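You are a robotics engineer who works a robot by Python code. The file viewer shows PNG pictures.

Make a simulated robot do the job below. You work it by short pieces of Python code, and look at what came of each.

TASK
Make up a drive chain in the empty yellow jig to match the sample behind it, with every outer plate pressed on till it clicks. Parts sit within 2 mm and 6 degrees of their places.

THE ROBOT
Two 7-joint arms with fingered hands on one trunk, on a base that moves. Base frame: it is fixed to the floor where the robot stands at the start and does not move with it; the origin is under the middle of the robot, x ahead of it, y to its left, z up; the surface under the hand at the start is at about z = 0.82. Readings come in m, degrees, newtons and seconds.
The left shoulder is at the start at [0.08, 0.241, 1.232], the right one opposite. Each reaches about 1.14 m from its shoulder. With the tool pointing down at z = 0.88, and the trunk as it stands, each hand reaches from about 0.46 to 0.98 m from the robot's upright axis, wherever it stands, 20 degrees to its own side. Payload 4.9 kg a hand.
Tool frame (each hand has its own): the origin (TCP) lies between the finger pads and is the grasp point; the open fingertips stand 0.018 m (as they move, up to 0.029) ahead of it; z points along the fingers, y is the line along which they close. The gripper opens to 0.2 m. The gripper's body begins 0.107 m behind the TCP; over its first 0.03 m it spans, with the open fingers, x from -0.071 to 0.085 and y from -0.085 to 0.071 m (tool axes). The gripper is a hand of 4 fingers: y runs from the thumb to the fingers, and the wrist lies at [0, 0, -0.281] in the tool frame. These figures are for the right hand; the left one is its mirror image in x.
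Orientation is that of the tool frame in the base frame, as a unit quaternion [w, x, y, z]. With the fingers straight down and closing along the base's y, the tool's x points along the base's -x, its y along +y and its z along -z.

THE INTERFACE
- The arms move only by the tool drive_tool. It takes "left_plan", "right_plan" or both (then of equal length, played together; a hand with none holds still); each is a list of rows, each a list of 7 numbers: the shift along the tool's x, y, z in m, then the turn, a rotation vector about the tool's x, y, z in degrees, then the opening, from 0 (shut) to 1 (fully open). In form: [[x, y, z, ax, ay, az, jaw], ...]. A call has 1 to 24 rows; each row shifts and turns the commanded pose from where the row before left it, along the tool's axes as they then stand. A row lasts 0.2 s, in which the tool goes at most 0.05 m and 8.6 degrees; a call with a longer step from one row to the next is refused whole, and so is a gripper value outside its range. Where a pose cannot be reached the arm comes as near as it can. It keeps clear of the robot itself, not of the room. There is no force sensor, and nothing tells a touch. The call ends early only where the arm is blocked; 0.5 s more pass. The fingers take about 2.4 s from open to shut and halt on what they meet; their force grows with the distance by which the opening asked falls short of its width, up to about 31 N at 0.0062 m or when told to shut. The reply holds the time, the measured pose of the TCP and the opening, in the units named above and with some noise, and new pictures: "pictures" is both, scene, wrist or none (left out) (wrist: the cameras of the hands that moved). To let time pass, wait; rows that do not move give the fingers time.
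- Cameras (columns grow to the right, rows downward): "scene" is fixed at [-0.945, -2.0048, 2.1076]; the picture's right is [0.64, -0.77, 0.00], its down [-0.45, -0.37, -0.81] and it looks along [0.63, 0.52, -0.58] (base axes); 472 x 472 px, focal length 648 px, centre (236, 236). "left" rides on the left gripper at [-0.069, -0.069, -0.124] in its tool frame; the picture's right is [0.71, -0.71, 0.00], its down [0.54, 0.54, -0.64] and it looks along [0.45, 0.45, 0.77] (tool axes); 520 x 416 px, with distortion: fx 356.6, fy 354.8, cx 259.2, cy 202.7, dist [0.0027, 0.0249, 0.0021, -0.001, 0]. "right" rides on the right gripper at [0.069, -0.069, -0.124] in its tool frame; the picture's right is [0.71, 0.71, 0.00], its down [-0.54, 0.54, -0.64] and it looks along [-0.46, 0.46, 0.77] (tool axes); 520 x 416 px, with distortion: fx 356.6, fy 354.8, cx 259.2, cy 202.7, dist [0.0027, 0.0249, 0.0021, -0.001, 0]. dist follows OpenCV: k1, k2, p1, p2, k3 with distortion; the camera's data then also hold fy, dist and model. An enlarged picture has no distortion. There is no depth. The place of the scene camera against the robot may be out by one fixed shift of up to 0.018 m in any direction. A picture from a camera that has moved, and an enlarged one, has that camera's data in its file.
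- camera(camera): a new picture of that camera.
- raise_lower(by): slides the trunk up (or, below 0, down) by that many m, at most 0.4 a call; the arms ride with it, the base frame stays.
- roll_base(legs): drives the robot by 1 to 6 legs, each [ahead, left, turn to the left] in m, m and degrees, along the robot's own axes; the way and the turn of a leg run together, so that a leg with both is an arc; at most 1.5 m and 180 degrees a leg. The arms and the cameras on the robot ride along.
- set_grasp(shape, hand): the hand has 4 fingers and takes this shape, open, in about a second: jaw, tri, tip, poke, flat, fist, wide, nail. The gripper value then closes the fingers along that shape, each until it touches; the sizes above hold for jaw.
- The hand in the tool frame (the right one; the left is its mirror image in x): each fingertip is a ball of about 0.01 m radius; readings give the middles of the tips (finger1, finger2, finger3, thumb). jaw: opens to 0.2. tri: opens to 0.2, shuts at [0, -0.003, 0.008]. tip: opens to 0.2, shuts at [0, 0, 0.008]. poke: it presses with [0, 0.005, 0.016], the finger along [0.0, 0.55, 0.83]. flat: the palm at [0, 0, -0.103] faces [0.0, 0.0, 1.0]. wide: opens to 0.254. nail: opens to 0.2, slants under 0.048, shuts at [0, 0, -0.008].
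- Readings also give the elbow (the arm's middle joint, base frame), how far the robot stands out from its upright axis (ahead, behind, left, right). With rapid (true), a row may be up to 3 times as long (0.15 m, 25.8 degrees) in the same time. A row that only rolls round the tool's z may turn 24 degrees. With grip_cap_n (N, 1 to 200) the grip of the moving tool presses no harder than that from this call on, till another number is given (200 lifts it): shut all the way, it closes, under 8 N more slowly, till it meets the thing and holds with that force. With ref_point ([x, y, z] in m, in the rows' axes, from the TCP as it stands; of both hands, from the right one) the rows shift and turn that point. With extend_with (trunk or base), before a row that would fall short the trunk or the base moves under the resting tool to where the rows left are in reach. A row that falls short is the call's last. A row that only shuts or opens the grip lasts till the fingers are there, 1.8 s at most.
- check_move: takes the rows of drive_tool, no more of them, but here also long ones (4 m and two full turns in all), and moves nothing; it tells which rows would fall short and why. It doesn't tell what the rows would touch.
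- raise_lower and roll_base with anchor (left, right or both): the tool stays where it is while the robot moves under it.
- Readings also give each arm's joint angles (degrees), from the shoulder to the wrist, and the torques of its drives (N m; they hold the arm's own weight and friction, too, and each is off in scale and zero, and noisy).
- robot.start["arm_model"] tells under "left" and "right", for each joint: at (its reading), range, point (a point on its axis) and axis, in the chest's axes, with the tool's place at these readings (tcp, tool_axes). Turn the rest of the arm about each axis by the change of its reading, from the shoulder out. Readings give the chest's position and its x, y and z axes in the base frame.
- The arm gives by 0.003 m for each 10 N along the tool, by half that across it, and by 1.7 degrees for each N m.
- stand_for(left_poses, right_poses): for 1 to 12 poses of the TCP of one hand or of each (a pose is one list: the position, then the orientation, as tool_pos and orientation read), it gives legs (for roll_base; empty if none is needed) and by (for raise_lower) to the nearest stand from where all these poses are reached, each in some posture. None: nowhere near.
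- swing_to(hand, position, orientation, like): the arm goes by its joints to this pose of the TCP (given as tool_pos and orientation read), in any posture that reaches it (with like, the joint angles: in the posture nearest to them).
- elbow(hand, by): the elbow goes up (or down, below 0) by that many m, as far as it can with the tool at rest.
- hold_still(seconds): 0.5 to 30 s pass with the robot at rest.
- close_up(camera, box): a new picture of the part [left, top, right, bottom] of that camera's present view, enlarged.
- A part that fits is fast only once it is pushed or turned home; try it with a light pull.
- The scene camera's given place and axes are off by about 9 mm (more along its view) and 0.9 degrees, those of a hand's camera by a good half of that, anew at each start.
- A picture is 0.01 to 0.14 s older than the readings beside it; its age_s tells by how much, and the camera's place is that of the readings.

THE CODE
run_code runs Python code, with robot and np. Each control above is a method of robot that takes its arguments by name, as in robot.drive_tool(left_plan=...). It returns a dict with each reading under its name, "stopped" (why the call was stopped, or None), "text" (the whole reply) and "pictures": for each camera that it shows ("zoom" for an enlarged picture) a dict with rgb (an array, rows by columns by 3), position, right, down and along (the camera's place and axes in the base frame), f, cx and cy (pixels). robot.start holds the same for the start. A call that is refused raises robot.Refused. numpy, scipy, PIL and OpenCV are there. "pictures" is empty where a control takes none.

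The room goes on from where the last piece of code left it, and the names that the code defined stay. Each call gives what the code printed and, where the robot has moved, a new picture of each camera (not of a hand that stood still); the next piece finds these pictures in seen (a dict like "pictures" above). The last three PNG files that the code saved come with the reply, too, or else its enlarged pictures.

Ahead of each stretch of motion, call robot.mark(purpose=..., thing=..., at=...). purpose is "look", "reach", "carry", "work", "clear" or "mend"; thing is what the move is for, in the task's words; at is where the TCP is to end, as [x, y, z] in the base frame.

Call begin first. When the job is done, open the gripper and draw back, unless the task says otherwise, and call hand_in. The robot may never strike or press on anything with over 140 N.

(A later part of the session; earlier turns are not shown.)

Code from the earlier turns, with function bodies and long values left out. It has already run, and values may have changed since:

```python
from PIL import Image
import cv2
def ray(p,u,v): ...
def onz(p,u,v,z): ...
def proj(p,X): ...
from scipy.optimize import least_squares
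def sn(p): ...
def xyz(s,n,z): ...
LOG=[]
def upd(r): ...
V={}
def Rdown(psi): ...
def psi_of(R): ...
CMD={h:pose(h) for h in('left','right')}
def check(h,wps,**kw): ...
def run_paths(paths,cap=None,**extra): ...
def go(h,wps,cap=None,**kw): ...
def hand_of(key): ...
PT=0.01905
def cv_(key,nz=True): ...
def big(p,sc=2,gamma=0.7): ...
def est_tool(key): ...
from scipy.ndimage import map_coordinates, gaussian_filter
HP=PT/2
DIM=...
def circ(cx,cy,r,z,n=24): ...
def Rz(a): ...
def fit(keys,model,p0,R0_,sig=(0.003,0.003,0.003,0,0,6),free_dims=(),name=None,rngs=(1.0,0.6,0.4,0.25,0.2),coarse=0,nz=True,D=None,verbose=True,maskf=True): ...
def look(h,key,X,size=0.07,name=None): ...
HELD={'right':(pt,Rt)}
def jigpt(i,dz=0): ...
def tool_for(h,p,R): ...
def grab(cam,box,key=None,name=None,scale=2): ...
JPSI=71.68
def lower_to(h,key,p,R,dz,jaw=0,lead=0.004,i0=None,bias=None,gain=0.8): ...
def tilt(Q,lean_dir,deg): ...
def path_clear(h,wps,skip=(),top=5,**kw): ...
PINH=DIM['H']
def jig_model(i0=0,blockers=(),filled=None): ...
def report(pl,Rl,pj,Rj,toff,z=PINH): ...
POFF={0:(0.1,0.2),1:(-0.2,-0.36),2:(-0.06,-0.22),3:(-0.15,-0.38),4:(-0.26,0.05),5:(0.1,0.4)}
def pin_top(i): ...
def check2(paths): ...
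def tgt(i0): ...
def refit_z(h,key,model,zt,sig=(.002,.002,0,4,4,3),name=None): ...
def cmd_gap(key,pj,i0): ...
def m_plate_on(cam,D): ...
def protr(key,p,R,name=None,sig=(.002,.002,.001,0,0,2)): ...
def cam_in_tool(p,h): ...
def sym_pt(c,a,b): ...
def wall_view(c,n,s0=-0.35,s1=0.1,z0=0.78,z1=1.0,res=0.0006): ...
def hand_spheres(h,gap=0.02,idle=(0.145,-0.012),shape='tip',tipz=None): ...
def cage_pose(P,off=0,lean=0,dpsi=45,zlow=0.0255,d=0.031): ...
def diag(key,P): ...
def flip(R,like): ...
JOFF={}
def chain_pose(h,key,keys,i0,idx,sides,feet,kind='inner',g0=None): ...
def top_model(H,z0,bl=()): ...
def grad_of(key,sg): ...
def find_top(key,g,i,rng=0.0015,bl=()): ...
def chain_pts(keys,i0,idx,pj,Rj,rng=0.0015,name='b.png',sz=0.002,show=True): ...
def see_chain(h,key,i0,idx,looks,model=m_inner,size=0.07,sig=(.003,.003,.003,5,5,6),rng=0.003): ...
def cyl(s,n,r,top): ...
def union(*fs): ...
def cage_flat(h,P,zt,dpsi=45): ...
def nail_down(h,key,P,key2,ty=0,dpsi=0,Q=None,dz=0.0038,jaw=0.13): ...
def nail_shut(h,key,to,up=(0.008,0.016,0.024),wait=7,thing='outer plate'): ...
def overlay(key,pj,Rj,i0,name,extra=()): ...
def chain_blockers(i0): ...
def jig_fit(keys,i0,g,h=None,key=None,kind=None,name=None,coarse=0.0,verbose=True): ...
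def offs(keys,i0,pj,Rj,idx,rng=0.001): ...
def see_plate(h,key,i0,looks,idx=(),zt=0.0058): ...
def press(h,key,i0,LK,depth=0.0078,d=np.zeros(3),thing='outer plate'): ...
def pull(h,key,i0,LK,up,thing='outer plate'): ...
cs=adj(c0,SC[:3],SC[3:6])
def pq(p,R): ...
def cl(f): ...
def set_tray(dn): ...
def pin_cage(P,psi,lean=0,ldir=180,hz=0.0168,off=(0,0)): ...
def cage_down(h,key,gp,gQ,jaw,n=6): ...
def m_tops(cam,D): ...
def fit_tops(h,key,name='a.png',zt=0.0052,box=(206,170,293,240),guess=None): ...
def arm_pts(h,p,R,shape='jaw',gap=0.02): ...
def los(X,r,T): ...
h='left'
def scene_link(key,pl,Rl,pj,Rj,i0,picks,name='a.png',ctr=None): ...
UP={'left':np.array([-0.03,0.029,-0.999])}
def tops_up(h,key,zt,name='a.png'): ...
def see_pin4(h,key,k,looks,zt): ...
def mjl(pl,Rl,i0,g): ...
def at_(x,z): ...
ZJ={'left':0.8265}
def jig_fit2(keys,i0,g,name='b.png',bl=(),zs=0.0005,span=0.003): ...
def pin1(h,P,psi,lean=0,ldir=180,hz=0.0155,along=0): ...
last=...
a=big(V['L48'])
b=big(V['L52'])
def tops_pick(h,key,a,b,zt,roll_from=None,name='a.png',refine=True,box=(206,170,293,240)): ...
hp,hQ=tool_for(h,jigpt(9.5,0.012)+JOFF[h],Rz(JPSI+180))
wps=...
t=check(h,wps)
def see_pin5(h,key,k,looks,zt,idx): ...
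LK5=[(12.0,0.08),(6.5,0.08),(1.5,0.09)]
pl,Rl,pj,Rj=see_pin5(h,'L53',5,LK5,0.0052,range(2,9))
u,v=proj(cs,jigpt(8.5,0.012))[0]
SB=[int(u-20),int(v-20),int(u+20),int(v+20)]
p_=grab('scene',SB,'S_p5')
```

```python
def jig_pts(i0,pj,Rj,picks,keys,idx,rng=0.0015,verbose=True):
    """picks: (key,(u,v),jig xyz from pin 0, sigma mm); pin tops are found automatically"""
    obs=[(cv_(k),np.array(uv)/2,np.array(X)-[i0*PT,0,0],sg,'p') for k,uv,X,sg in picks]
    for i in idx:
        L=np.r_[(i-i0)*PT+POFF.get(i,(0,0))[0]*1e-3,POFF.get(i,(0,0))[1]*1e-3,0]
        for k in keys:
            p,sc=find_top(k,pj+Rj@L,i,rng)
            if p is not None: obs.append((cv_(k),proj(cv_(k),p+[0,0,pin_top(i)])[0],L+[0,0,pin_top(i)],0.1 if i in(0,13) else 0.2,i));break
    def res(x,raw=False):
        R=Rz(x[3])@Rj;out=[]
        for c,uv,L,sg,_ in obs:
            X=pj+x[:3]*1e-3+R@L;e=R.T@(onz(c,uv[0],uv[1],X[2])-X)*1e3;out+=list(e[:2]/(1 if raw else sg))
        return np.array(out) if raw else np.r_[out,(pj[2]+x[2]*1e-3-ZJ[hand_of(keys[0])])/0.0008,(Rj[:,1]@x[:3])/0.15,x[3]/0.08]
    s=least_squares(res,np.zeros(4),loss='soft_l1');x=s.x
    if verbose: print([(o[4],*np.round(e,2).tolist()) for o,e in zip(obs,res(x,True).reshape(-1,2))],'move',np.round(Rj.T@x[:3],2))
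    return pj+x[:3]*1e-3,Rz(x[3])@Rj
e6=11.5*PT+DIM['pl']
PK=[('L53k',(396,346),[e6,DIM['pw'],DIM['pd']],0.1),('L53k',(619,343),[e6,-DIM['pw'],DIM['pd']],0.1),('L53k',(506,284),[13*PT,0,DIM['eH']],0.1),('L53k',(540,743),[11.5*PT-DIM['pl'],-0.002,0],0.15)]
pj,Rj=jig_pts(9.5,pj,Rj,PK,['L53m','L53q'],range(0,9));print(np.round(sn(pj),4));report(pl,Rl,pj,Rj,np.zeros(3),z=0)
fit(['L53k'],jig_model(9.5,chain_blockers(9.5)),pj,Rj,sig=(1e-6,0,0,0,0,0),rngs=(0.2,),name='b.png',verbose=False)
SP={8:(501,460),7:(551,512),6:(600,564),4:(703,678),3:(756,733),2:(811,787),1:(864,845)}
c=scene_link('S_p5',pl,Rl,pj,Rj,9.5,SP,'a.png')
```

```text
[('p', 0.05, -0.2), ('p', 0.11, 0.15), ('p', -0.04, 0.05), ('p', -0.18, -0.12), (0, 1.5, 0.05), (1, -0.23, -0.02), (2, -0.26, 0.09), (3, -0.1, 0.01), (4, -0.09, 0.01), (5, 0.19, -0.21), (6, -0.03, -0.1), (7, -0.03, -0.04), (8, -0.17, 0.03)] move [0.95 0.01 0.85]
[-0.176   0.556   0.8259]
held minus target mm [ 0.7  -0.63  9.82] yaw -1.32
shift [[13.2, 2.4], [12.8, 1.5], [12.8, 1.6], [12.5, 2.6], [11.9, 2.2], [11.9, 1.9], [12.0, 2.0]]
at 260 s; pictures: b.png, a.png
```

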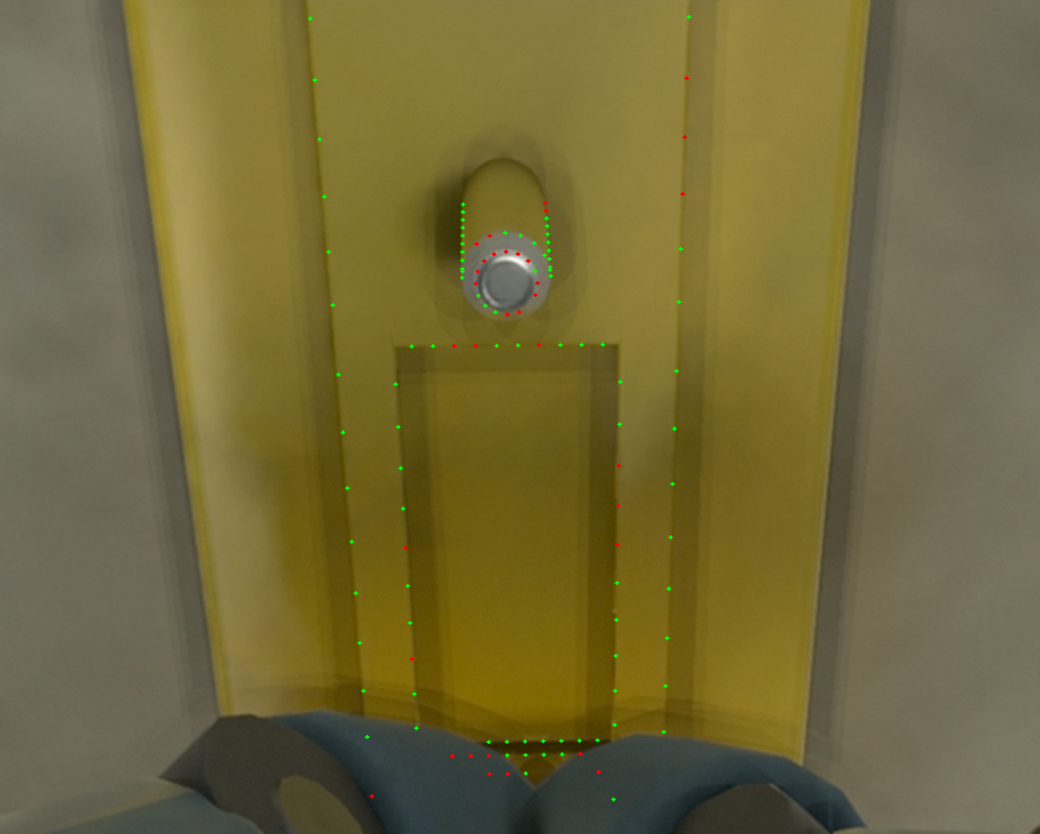

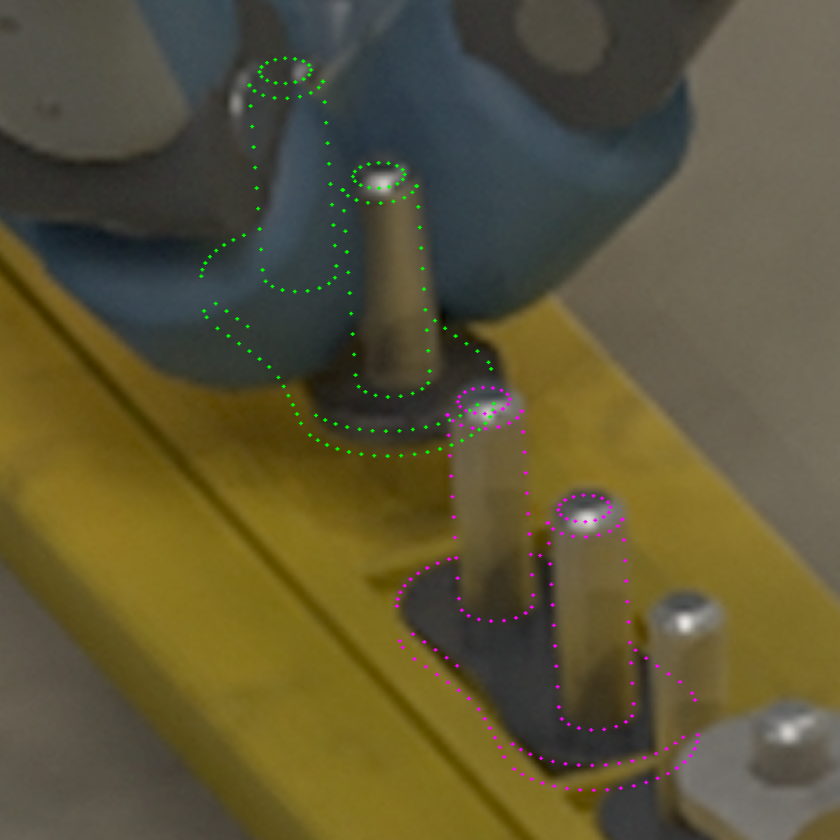

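```python
UP[h]=np.array([0.020,0.037,-0.999])
def held_now(h,key,zt,name='a.png'):
    HELD[h]=tops_pick(h,key,*tops_pick.last,zt,name=name);t,Qe=est_tool(key);return t+Qe@HELD[h][0],Qe@HELD[h][1]
pl,Rl=held_now(h,'L53',0.0051,None);report(pl,Rl,pj,Rj,np.zeros(3),z=0)
c=scene_link('S_p5',pl,Rl,pj,Rj,9.5,SP,'c.png')
r=lower_to(h,'L53',pj,Rj@Rz(180),0.0036)
pl,Rl=held_now(h,'L54',0.0051,None)
for n_,(i,sz) in enumerate(LK5): look(h,'L54'+'kmq'[n_],jigpt(i,0.004)+JOFF[h],sz)
pj0=pj;pj,Rj=jig_fit2(['L54k','L54m','L54q'],9.5,pj,span=0.0015)
pj,Rj=jig_pts(9.5,pj,Rj,[],['L54k','L54m','L54q'],[13,8,7,6,4,3,2,1]);print(np.round(sn(pj),4));report(pl,Rl,pj,Rj,np.zeros(3),z=0);print(np.round(np.degrees(np.arcsin(Rl[2,:2])),1))
fit(['L54k'],jig_model(9.5,chain_blockers(9.5)),pj,Rj,sig=(1e-6,0,0,0,0,0),rngs=(0.2,),name='b.png',verbose=False)
p_=grab('scene',SB,'S_p5b');c=scene_link('S_p5b',pl,Rl,pj,Rj,9.5,SP,'a.png')
```

```text
picks (np.float64(509.0), np.float64(264.0)) (np.float64(504.5), np.float64(614.5)) tops [-0.76  1.15  5.1 ] [12.36 14.94  5.86] yaw 46.4 up [ 0.02   0.037 -0.999]
held minus target mm [ 0.77 -1.62  9.95] yaw -1.32
shift [[13.2, 2.4], [12.8, 1.5], [12.8, 1.6], [12.5, 2.6], [11.9, 2.2], [11.9, 1.9], [12.0, 2.0]]
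left t 260.8 sn [-0.1657  0.5583  0.8564] err mm [ 0.3 -1.8 -0.2] deg [ 0.23 -0.07  0.08] gap 0.001 j [64.5, 79.7, -99.3, 135.9, 76.4, -88.7, -36.5]
picks (np.float64(508.5), np.float64(263.5)) (np.float64(504.0), np.float64(614.5)) tops [-0.79  1.15  5.1 ] [12.33 14.93  5.84] yaw 46.4 up [ 0.019  0.036 -0.999]
[(np.float64(0.151), np.float64(-176.3)), (np.float64(0.143), np.float64(-176.1)), (np.float64(0.145), np.float64(-177.3)), (np.float64(0.131), np.float64(-175.3)), (np.float64(0.128), np.float64(-178.1))]
fit ['L54q', 'L54m', 'L54k'] sn [-0.1763  0.5564  0.826 ] psi 72.00 tilt [0. 0.] inl 155/209 sd [0.03 0.05 0.1  0.01] {}
[(13, 0.0, 0.0), (8, -0.07, 0.04), (7, -0.02, -0.09), (6, 0.11, -0.06), (4, 0.04, 0.02), (3, -0.02, 0.05), (2, -0.02, 0.1), (1, -0.03, -0.04)] move [0.03 0.02 0.1 ]
[-0.1762  0.5564  0.8261]
held minus target mm [ 0.9  -1.38  3.97] yaw 0.10
[-0.  -0.1]
shift [[11.9, 3.0], [11.5, 2.0], [11.4, 2.2], [11.0, 3.2], [10.4, 2.8], [10.3, 2.6], [10.3, 2.7]]
at 261 s; pictures: scene, left, c.png, b.png, a.png
```

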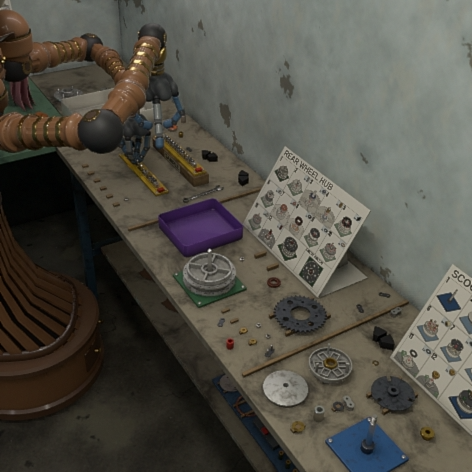

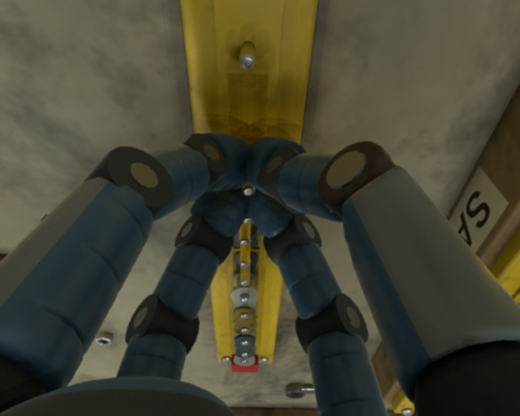

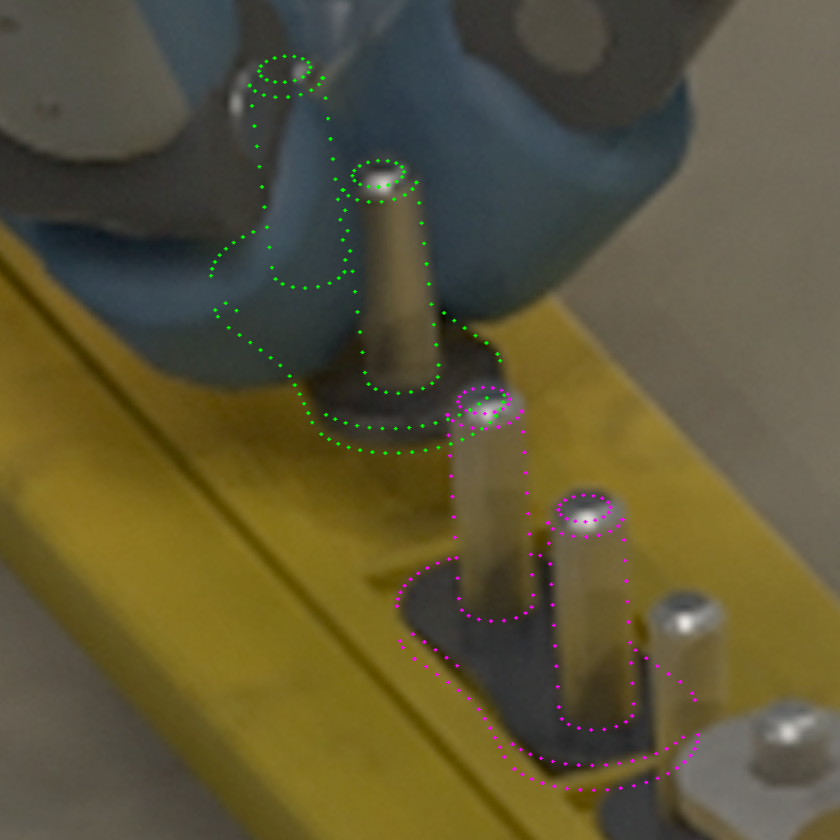

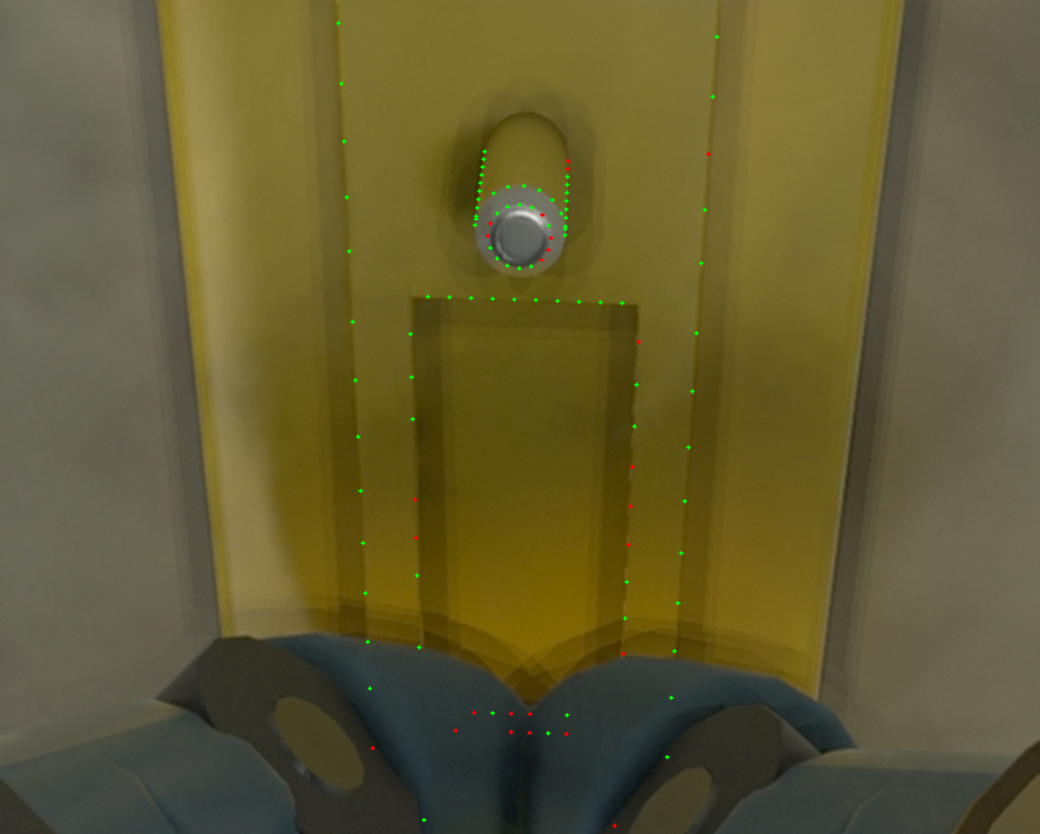

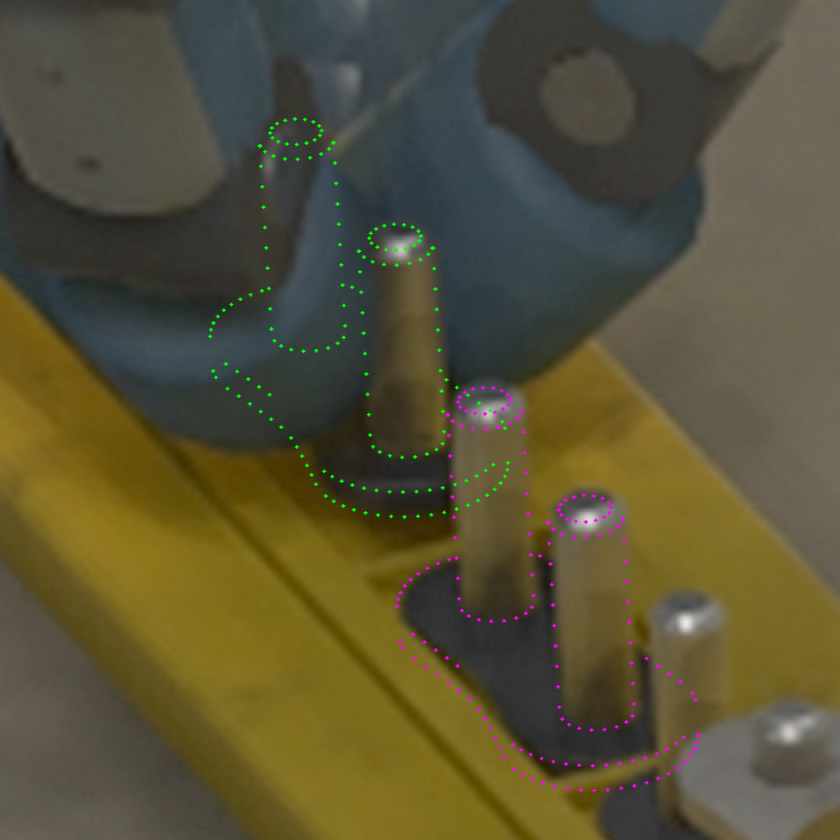

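```python
def remeasure(h,key,k,zt,LKs,idx,pj,skey=None):
    i0=2*k-0.5;pl,Rl=held_now(h,key,zt,'c.png');keys=[key+'kmq'[n_] for n_ in range(len(LKs))]
    for kk,(i,sz) in zip(keys,LKs): look(h,kk,jigpt(i,0.004)+JOFF[h],sz)
    pj,Rj=fit(keys,jig_model(i0,chain_blockers(i0)),pj,Rz(JPSI+0.3),sig=(.002,.002,0,0,0,0),rngs=(0.6,),coarse=0.0015,verbose=False)
    pj,Rj=fit(keys,jig_model(i0,chain_blockers(i0)),pj,Rj,sig=(.002,.002,.0005,0,0,0.5),rngs=(0.5,0.3,0.2),verbose=False)
    pj,Rj=jig_pts(i0,pj,Rj,[],keys,idx);print(np.round(sn(pj),4));report(pl,Rl,pj,Rj,np.zeros(3),z=0);print('tilt',np.round(np.degrees(np.arcsin(Rl[2,:2])),1))
    fit(keys[:1],jig_model(i0,chain_blockers(i0)),pj,Rj,sig=(1e-6,0,0,0,0,0),rngs=(0.2,),name='b.png',verbose=False)
    if skey: grab('scene',SB,skey);scene_link(skey,pl,Rl,pj,Rj,i0,SP,'a.png')
    return pl,Rl,pj,Rj
p,R=CMD[h];d=Rj@[-0.0011,0.0015,-0.0007]
r=run_paths({h:[(p+d*k,R,0) for k in(0.6,1)]})
IDX5=[13,8,7,6,4,3,2,1]
pl,Rl,pj,Rj=remeasure(h,'L55',5,0.0051,LK5,IDX5,pj,'S_p5c')
```

```text
left t 261.7 sn [-0.1664  0.5571  0.8554] err mm [ 0.7 -1.5 -0.5] deg [ 0.23 -0.07  0.08] gap 0.0006 j [64.3, 79.6, -99.4, 136.1, 76.2, -88.8, -36.1]
picks (np.float64(507.5), np.float64(264.0)) (np.float64(506.5), np.float64(615.5)) tops [-0.81  1.2   5.1 ] [12.43 14.88  5.81] yaw 46.0 up [ 0.018  0.035 -0.999]
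[(13, 0.02, 0.01), (8, -0.11, 0.01), (7, -0.08, -0.06), (6, 0.12, -0.08), (4, 0.0, -0.02), (3, -0.0, 0.02), (2, -0.1, 0.16), (1, 0.08, 0.02)] move [0.01 0.03 0.1 ]
[-0.1753  0.5563  0.827 ]
held minus target mm [-0.51  0.87  3.1 ] yaw 0.53
tilt [ 0.1 -0. ]
shift [[13.4, 6.6], [12.9, 5.7], [12.7, 5.8], [12.3, 7.0], [11.5, 6.7], [11.4, 6.4], [11.3, 6.6]]
at 262 s; pictures: scene, c.png, b.png, a.png
```

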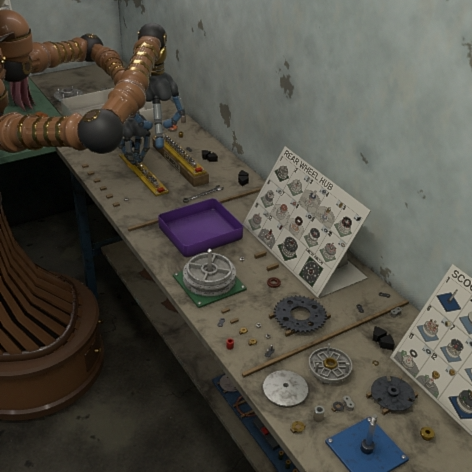

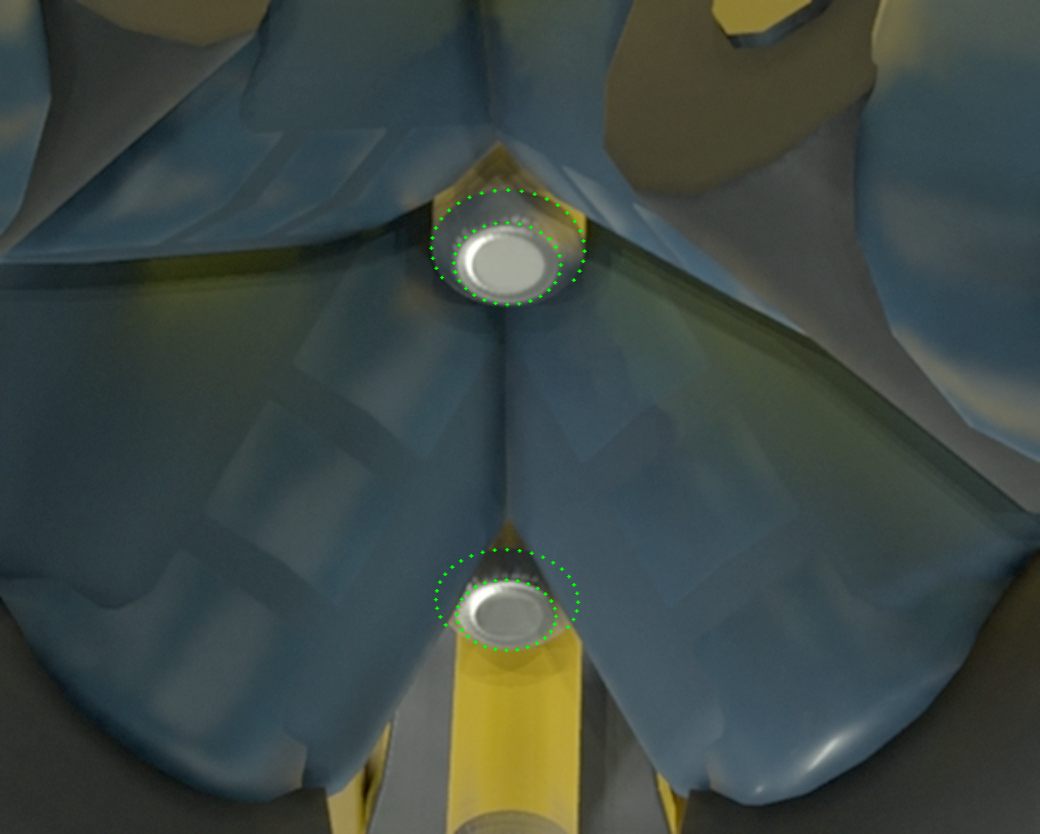

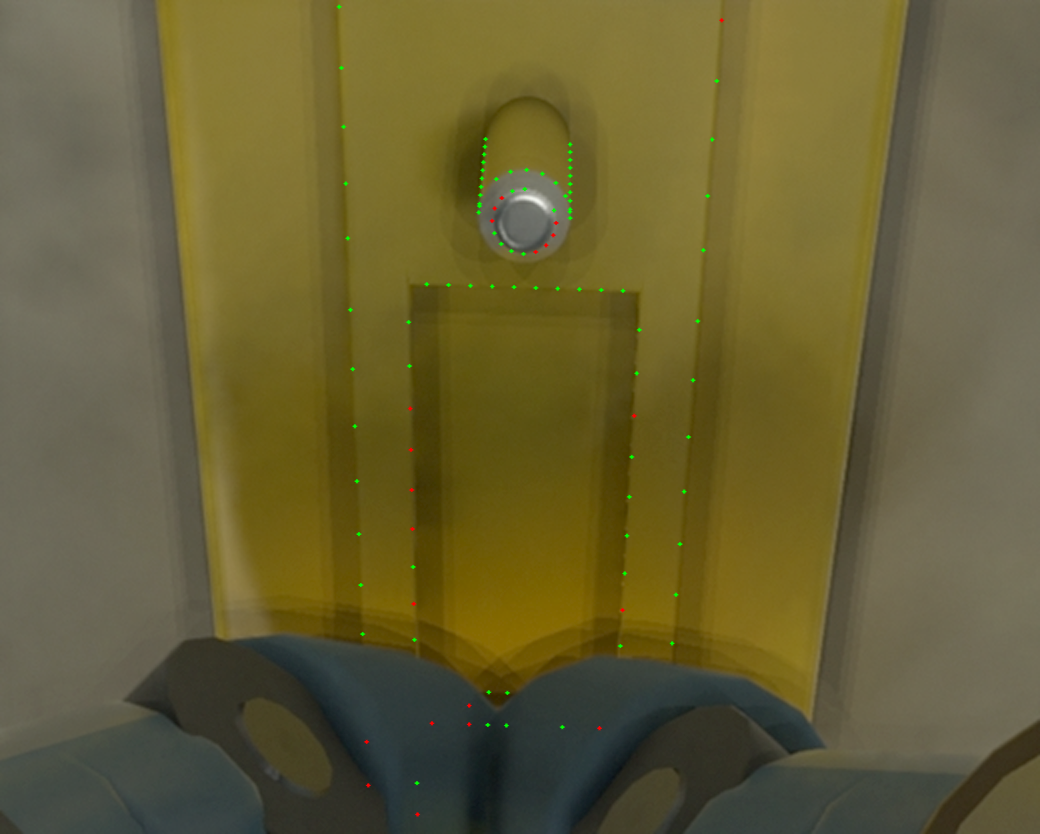

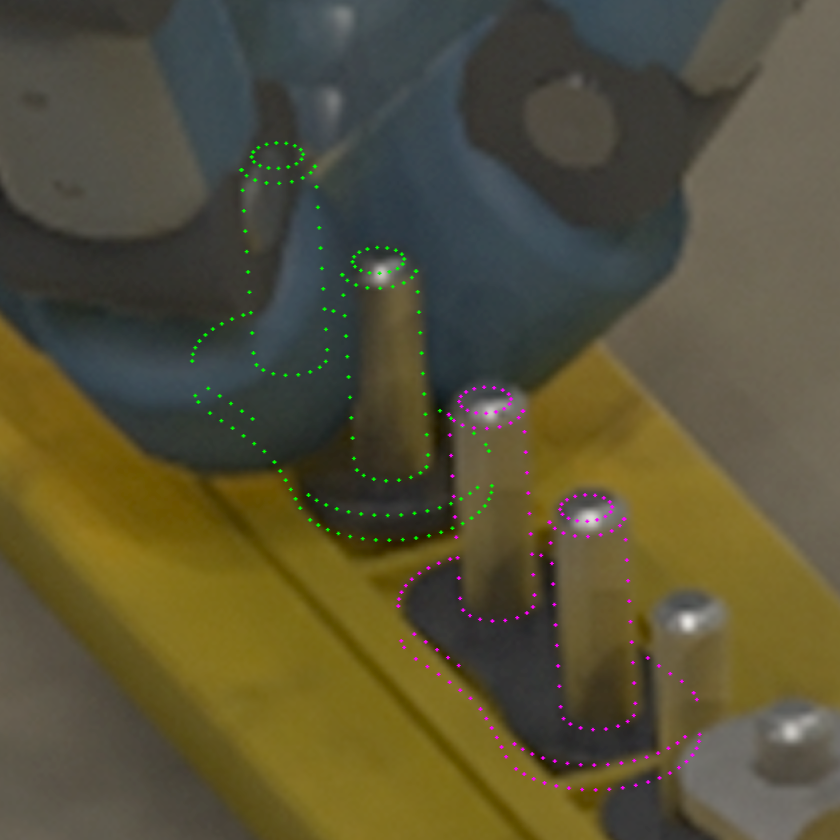

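```python
p,R=CMD[h];d=Rj@[0.0002,-0.00055,-0.0004]
r=run_paths({h:[(p+d,R,0)]})
pl,Rl,pj,Rj=remeasure(h,'L56',5,0.0051,LK5,IDX5,pj)
```

```text
left t 261.9 sn [-0.1665  0.5573  0.8554] err mm [ 0.2 -1.6 -0.1] deg [ 0.13 -0.01  0.08] gap 0.0006 j [64.3, 79.6, -99.4, 136.1, 76.2, -88.8, -36.1]
picks (np.float64(505.0), np.float64(264.5)) (np.float64(508.0), np.float64(617.0)) tops [-0.86  1.28  5.1 ] [12.49 14.86  5.75] yaw 45.5 up [ 0.015  0.032 -0.999]
[(13, 0.01, 0.0), (8, -0.05, 0.03), (7, -0.06, -0.11), (6, 0.07, -0.09), (4, -0.02, 0.1), (3, 0.07, 0.05), (2, -0.07, 0.12), (1, 0.01, -0.06)] move [0.03 0.03 0.11]
[-0.1753  0.5562  0.8269]
held minus target mm [-0.69  0.68  3.21] yaw 1.01
tilt [ 0.2 -0.1]
at 262 s; pictures: scene, c.png, b.png
```

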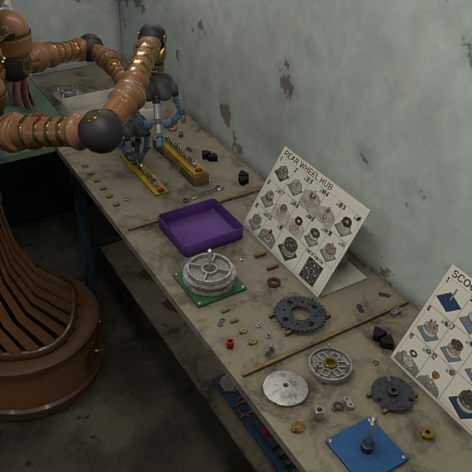

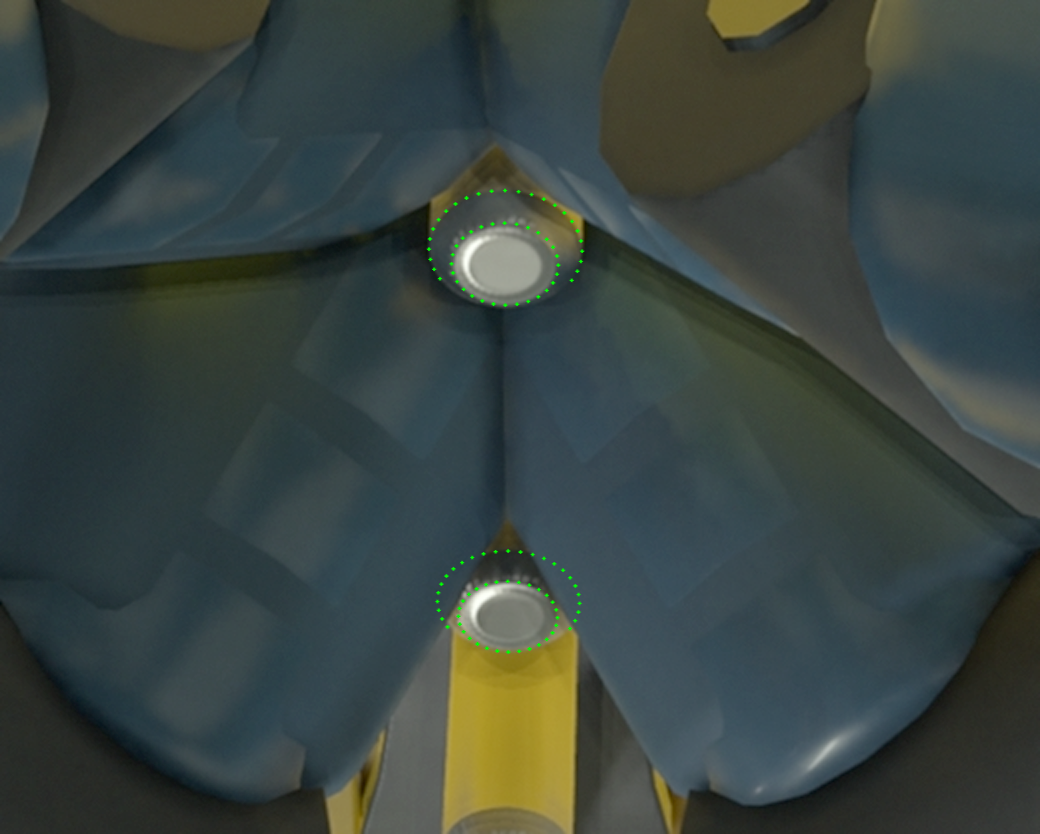

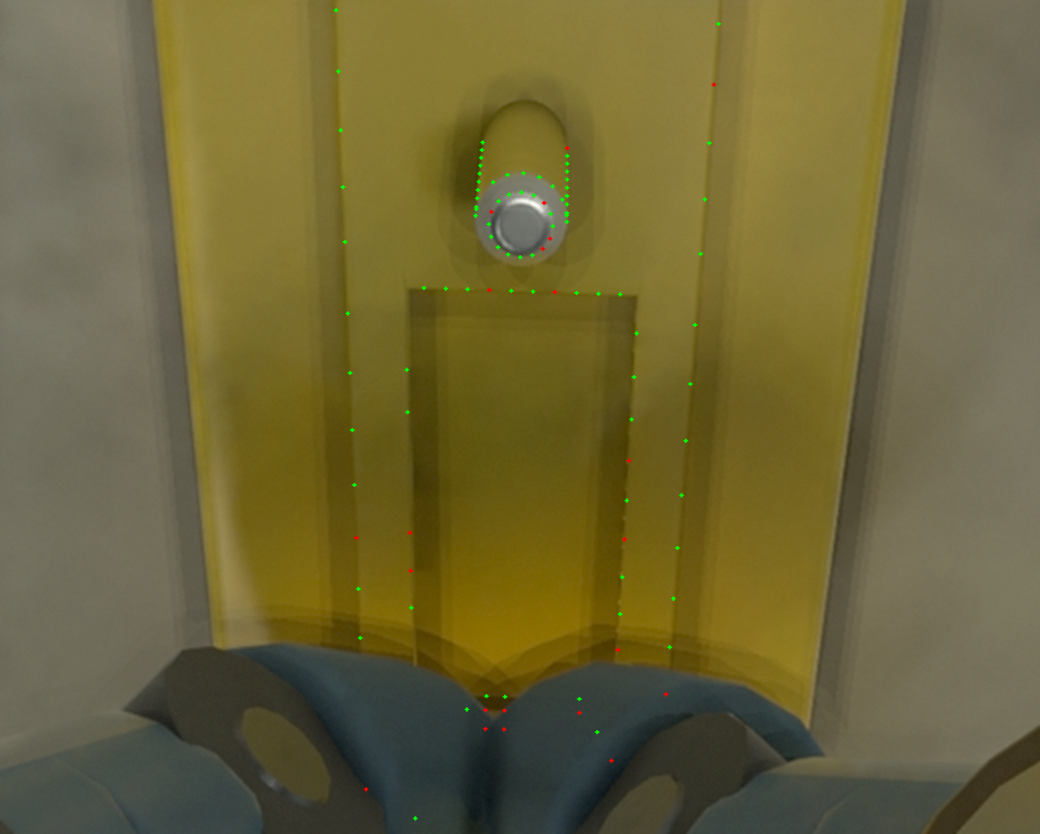

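```python
r=upd(robot.hold_still(seconds=0.5));print(r['left_joint angles'],r['left_finger_gap'],r['left_fingertips'])
pl,Rl,pj,Rj=remeasure(h,'L57',5,0.0051,LK5,IDX5,pj)
```

```text
[64.3, 79.6, -99.4, 136.1, 76.2, -88.8, -36.1] 0.0006 [[-0.0095, 0.0007, 0.0093], [-0.0001, 0.0103, 0.0087], [0.0106, -0.0003, 0.0089], [-0.0002, -0.0107, 0.0076]]
picks (np.float64(505.0), np.float64(264.5)) (np.float64(508.0), np.float64(617.0)) tops [-0.86  1.28  5.1 ] [12.49 14.86  5.75] yaw 45.5 up [ 0.015  0.032 -0.999]
[(13, 0.02, 0.01), (8, -0.1, 0.01), (7, -0.1, -0.13), (6, 0.09, -0.08), (4, 0.01, 0.05), (3, -0.03, 0.02), (2, 0.01, 0.14), (1, 0.01, -0.0)] move [0.02 0.03 0.12]
[-0.1752  0.5561  0.8269]
held minus target mm [-0.65  0.66  3.21] yaw 1.01
tilt [ 0.2 -0.1]
at 262 s; pictures: scene, c.png, b.png
```

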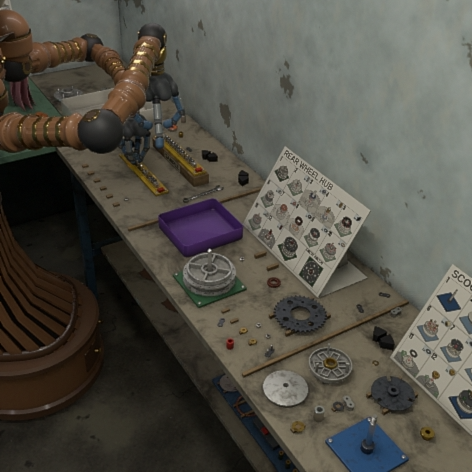

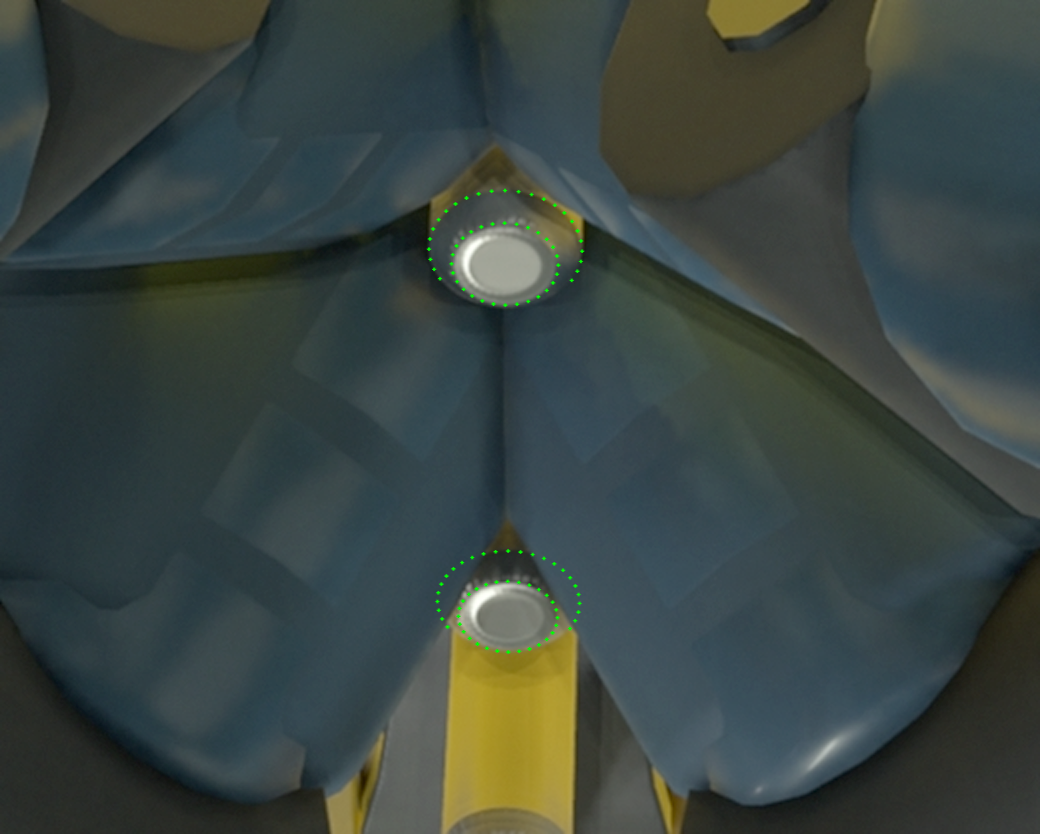

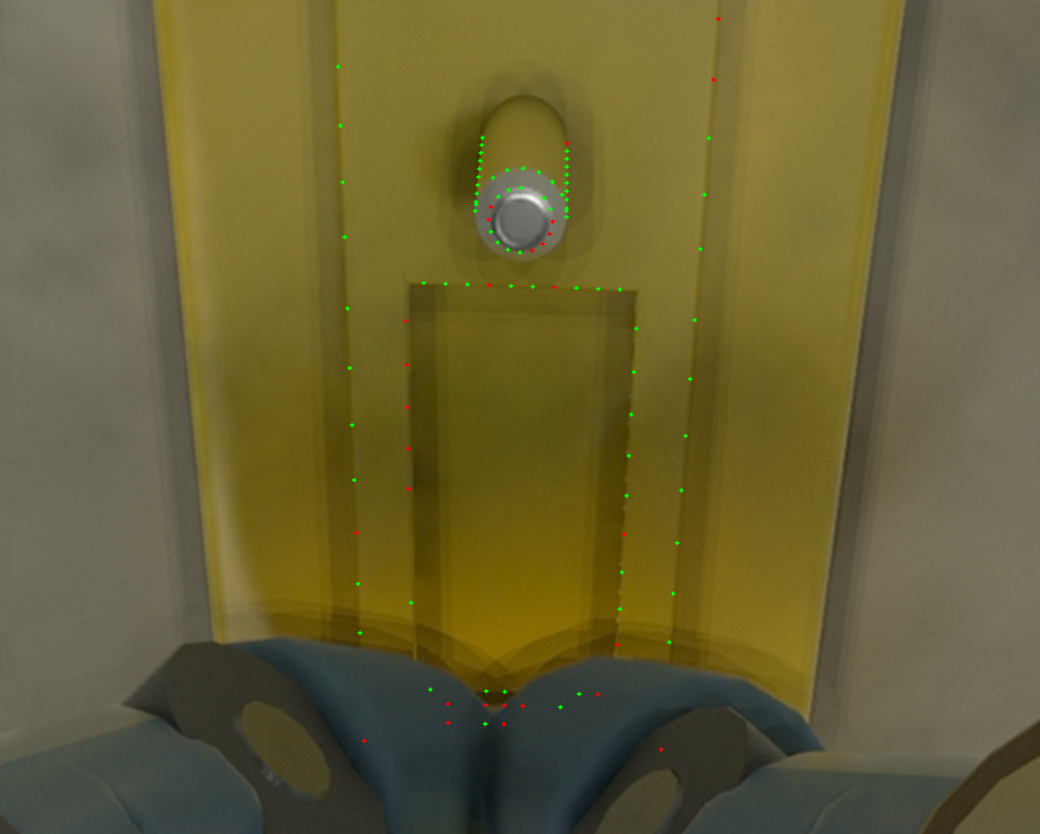

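```python
p,R=CMD[h];d=Rj@[0.0002,-0.0005,-0.0002];R2=Rz(-1.0)@R;d=d+(R-R2)@HELD[h][0]
r=run_paths({h:[(p+d,R2,0)]*3})
pl,Rl,pj,Rj=remeasure(h,'L58',5,0.0051,LK5,IDX5,pj)
```

```text
left t 263.1 sn [-0.1661  0.5591  0.8548] err mm [ 1.4 -1.7 -0.5] deg [0.18 0.07 0.05] gap 0.0006 j [64.3, 79.6, -99.5, 135.8, 76.3, -88.6, -37.3]
picks (np.float64(504.0), np.float64(265.0)) (np.float64(507.5), np.float64(617.0)) tops [-0.87  1.33  5.1 ] [12.49 14.89  5.77] yaw 45.4 up [ 0.016  0.033 -0.999]
[(13, 0.0, -0.01), (8, -0.06, -0.03), (7, 0.03, -0.02), (6, 0.19, -0.06), (4, -0.04, 0.01), (3, -0.07, -0.02), (2, 0.02, 0.17), (1, -0.03, 0.0)] move [ 0.09 -0.    0.19]
[-0.1758  0.5552  0.8265]
held minus target mm [-0.67 -0.1   2.2 ] yaw 0.08
tilt [ 0.2 -0.2]
at 263 s; pictures: scene, c.png, b.png
```

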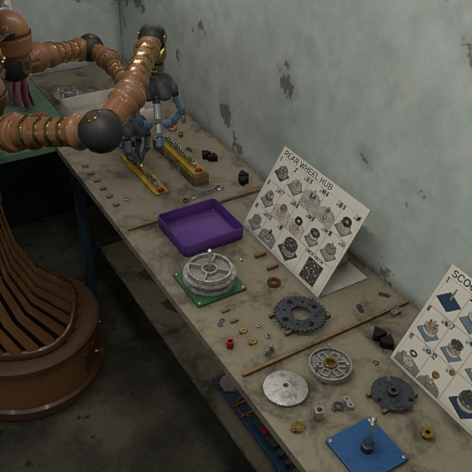

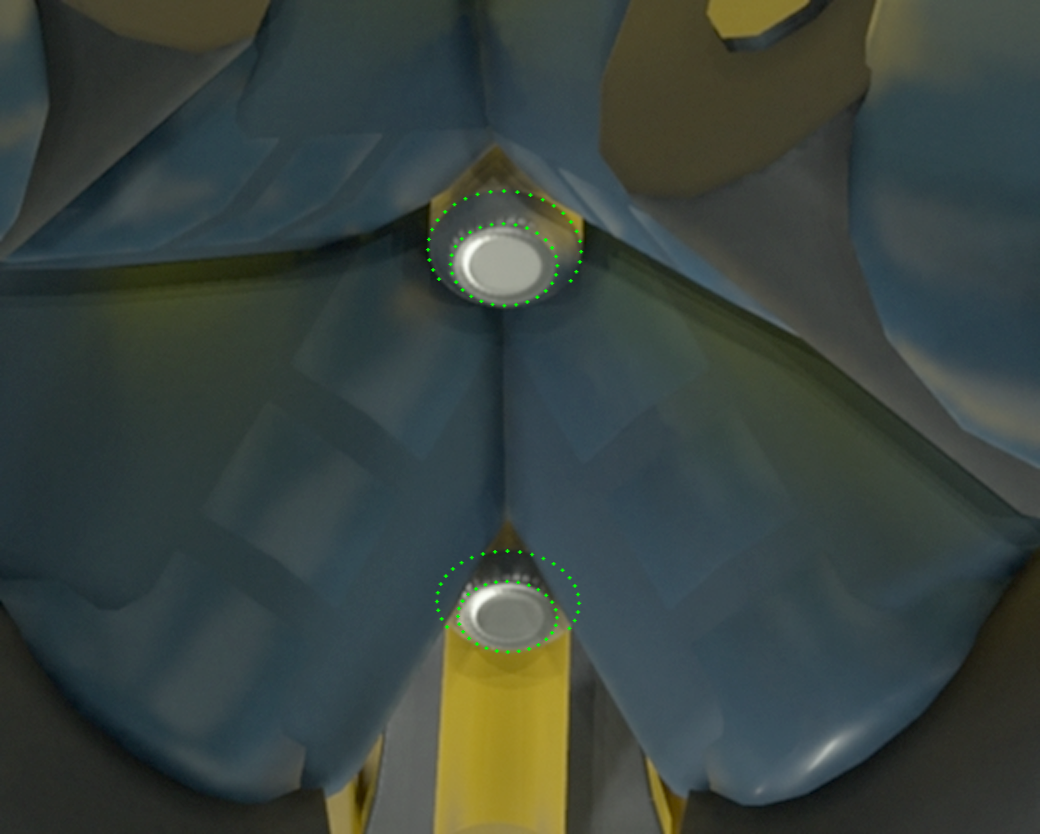

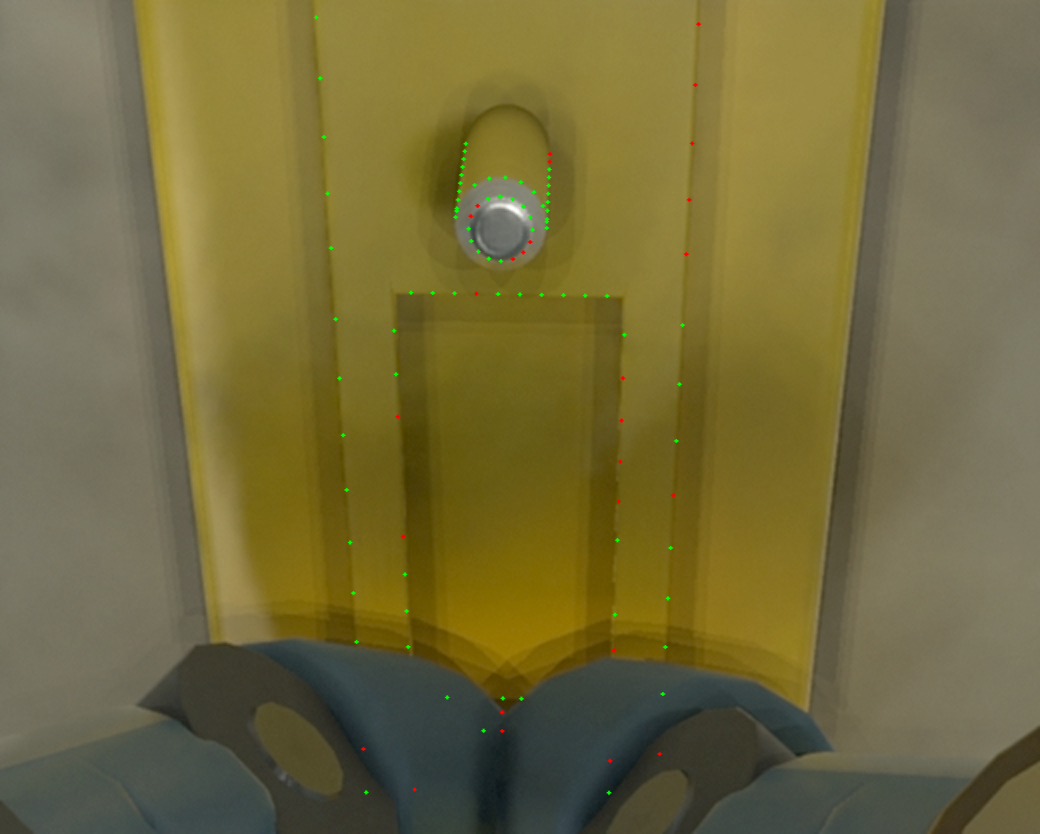

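```python
p,R=CMD[h];d=Rj@[0.00015,0.00005,-0.0024]
r=run_paths({h:[(p+d*k,R,0) for k in(0.5,1,1)]})
pl,Rl,pj,Rj=remeasure(h,'L59',5,0.0051,LK5,IDX5,pj,'S_p5d')
```

```text
left t 263.8 sn [-0.1655  0.5587  0.8532] err mm [ 1.2 -1.2  0.3] deg [0.18 0.07 0.05] gap 0.0006 j [64.5, 79.5, -99.7, 135.8, 76.0, -88.5, -37.5]
picks (np.float64(504.0), np.float64(265.0)) (np.float64(507.5), np.float64(617.0)) tops [-0.87  1.33  5.1 ] [12.49 14.89  5.77] yaw 45.4 up [ 0.016  0.033 -0.999]
[(13, 0.02, 0.01), (8, -0.1, -0.0), (7, -0.08, -0.07), (6, 0.05, -0.09), (4, -0.11, 0.03), (3, 0.08, 0.02), (2, -0.03, 0.17), (1, 0.1, -0.05)] move [-0.02  0.01  0.01]
[-0.1752  0.5562  0.8256]
held minus target mm [ 0.54 -0.62  0.65] yaw 0.05
tilt [ 0.1 -0.1]
shift [[13.9, 3.0], [13.5, 2.1], [13.4, 2.2], [13.2, 3.3], [12.6, 2.9], [12.5, 2.6], [12.6, 2.8]]
at 264 s; pictures: scene, c.png, b.png, a.png
```

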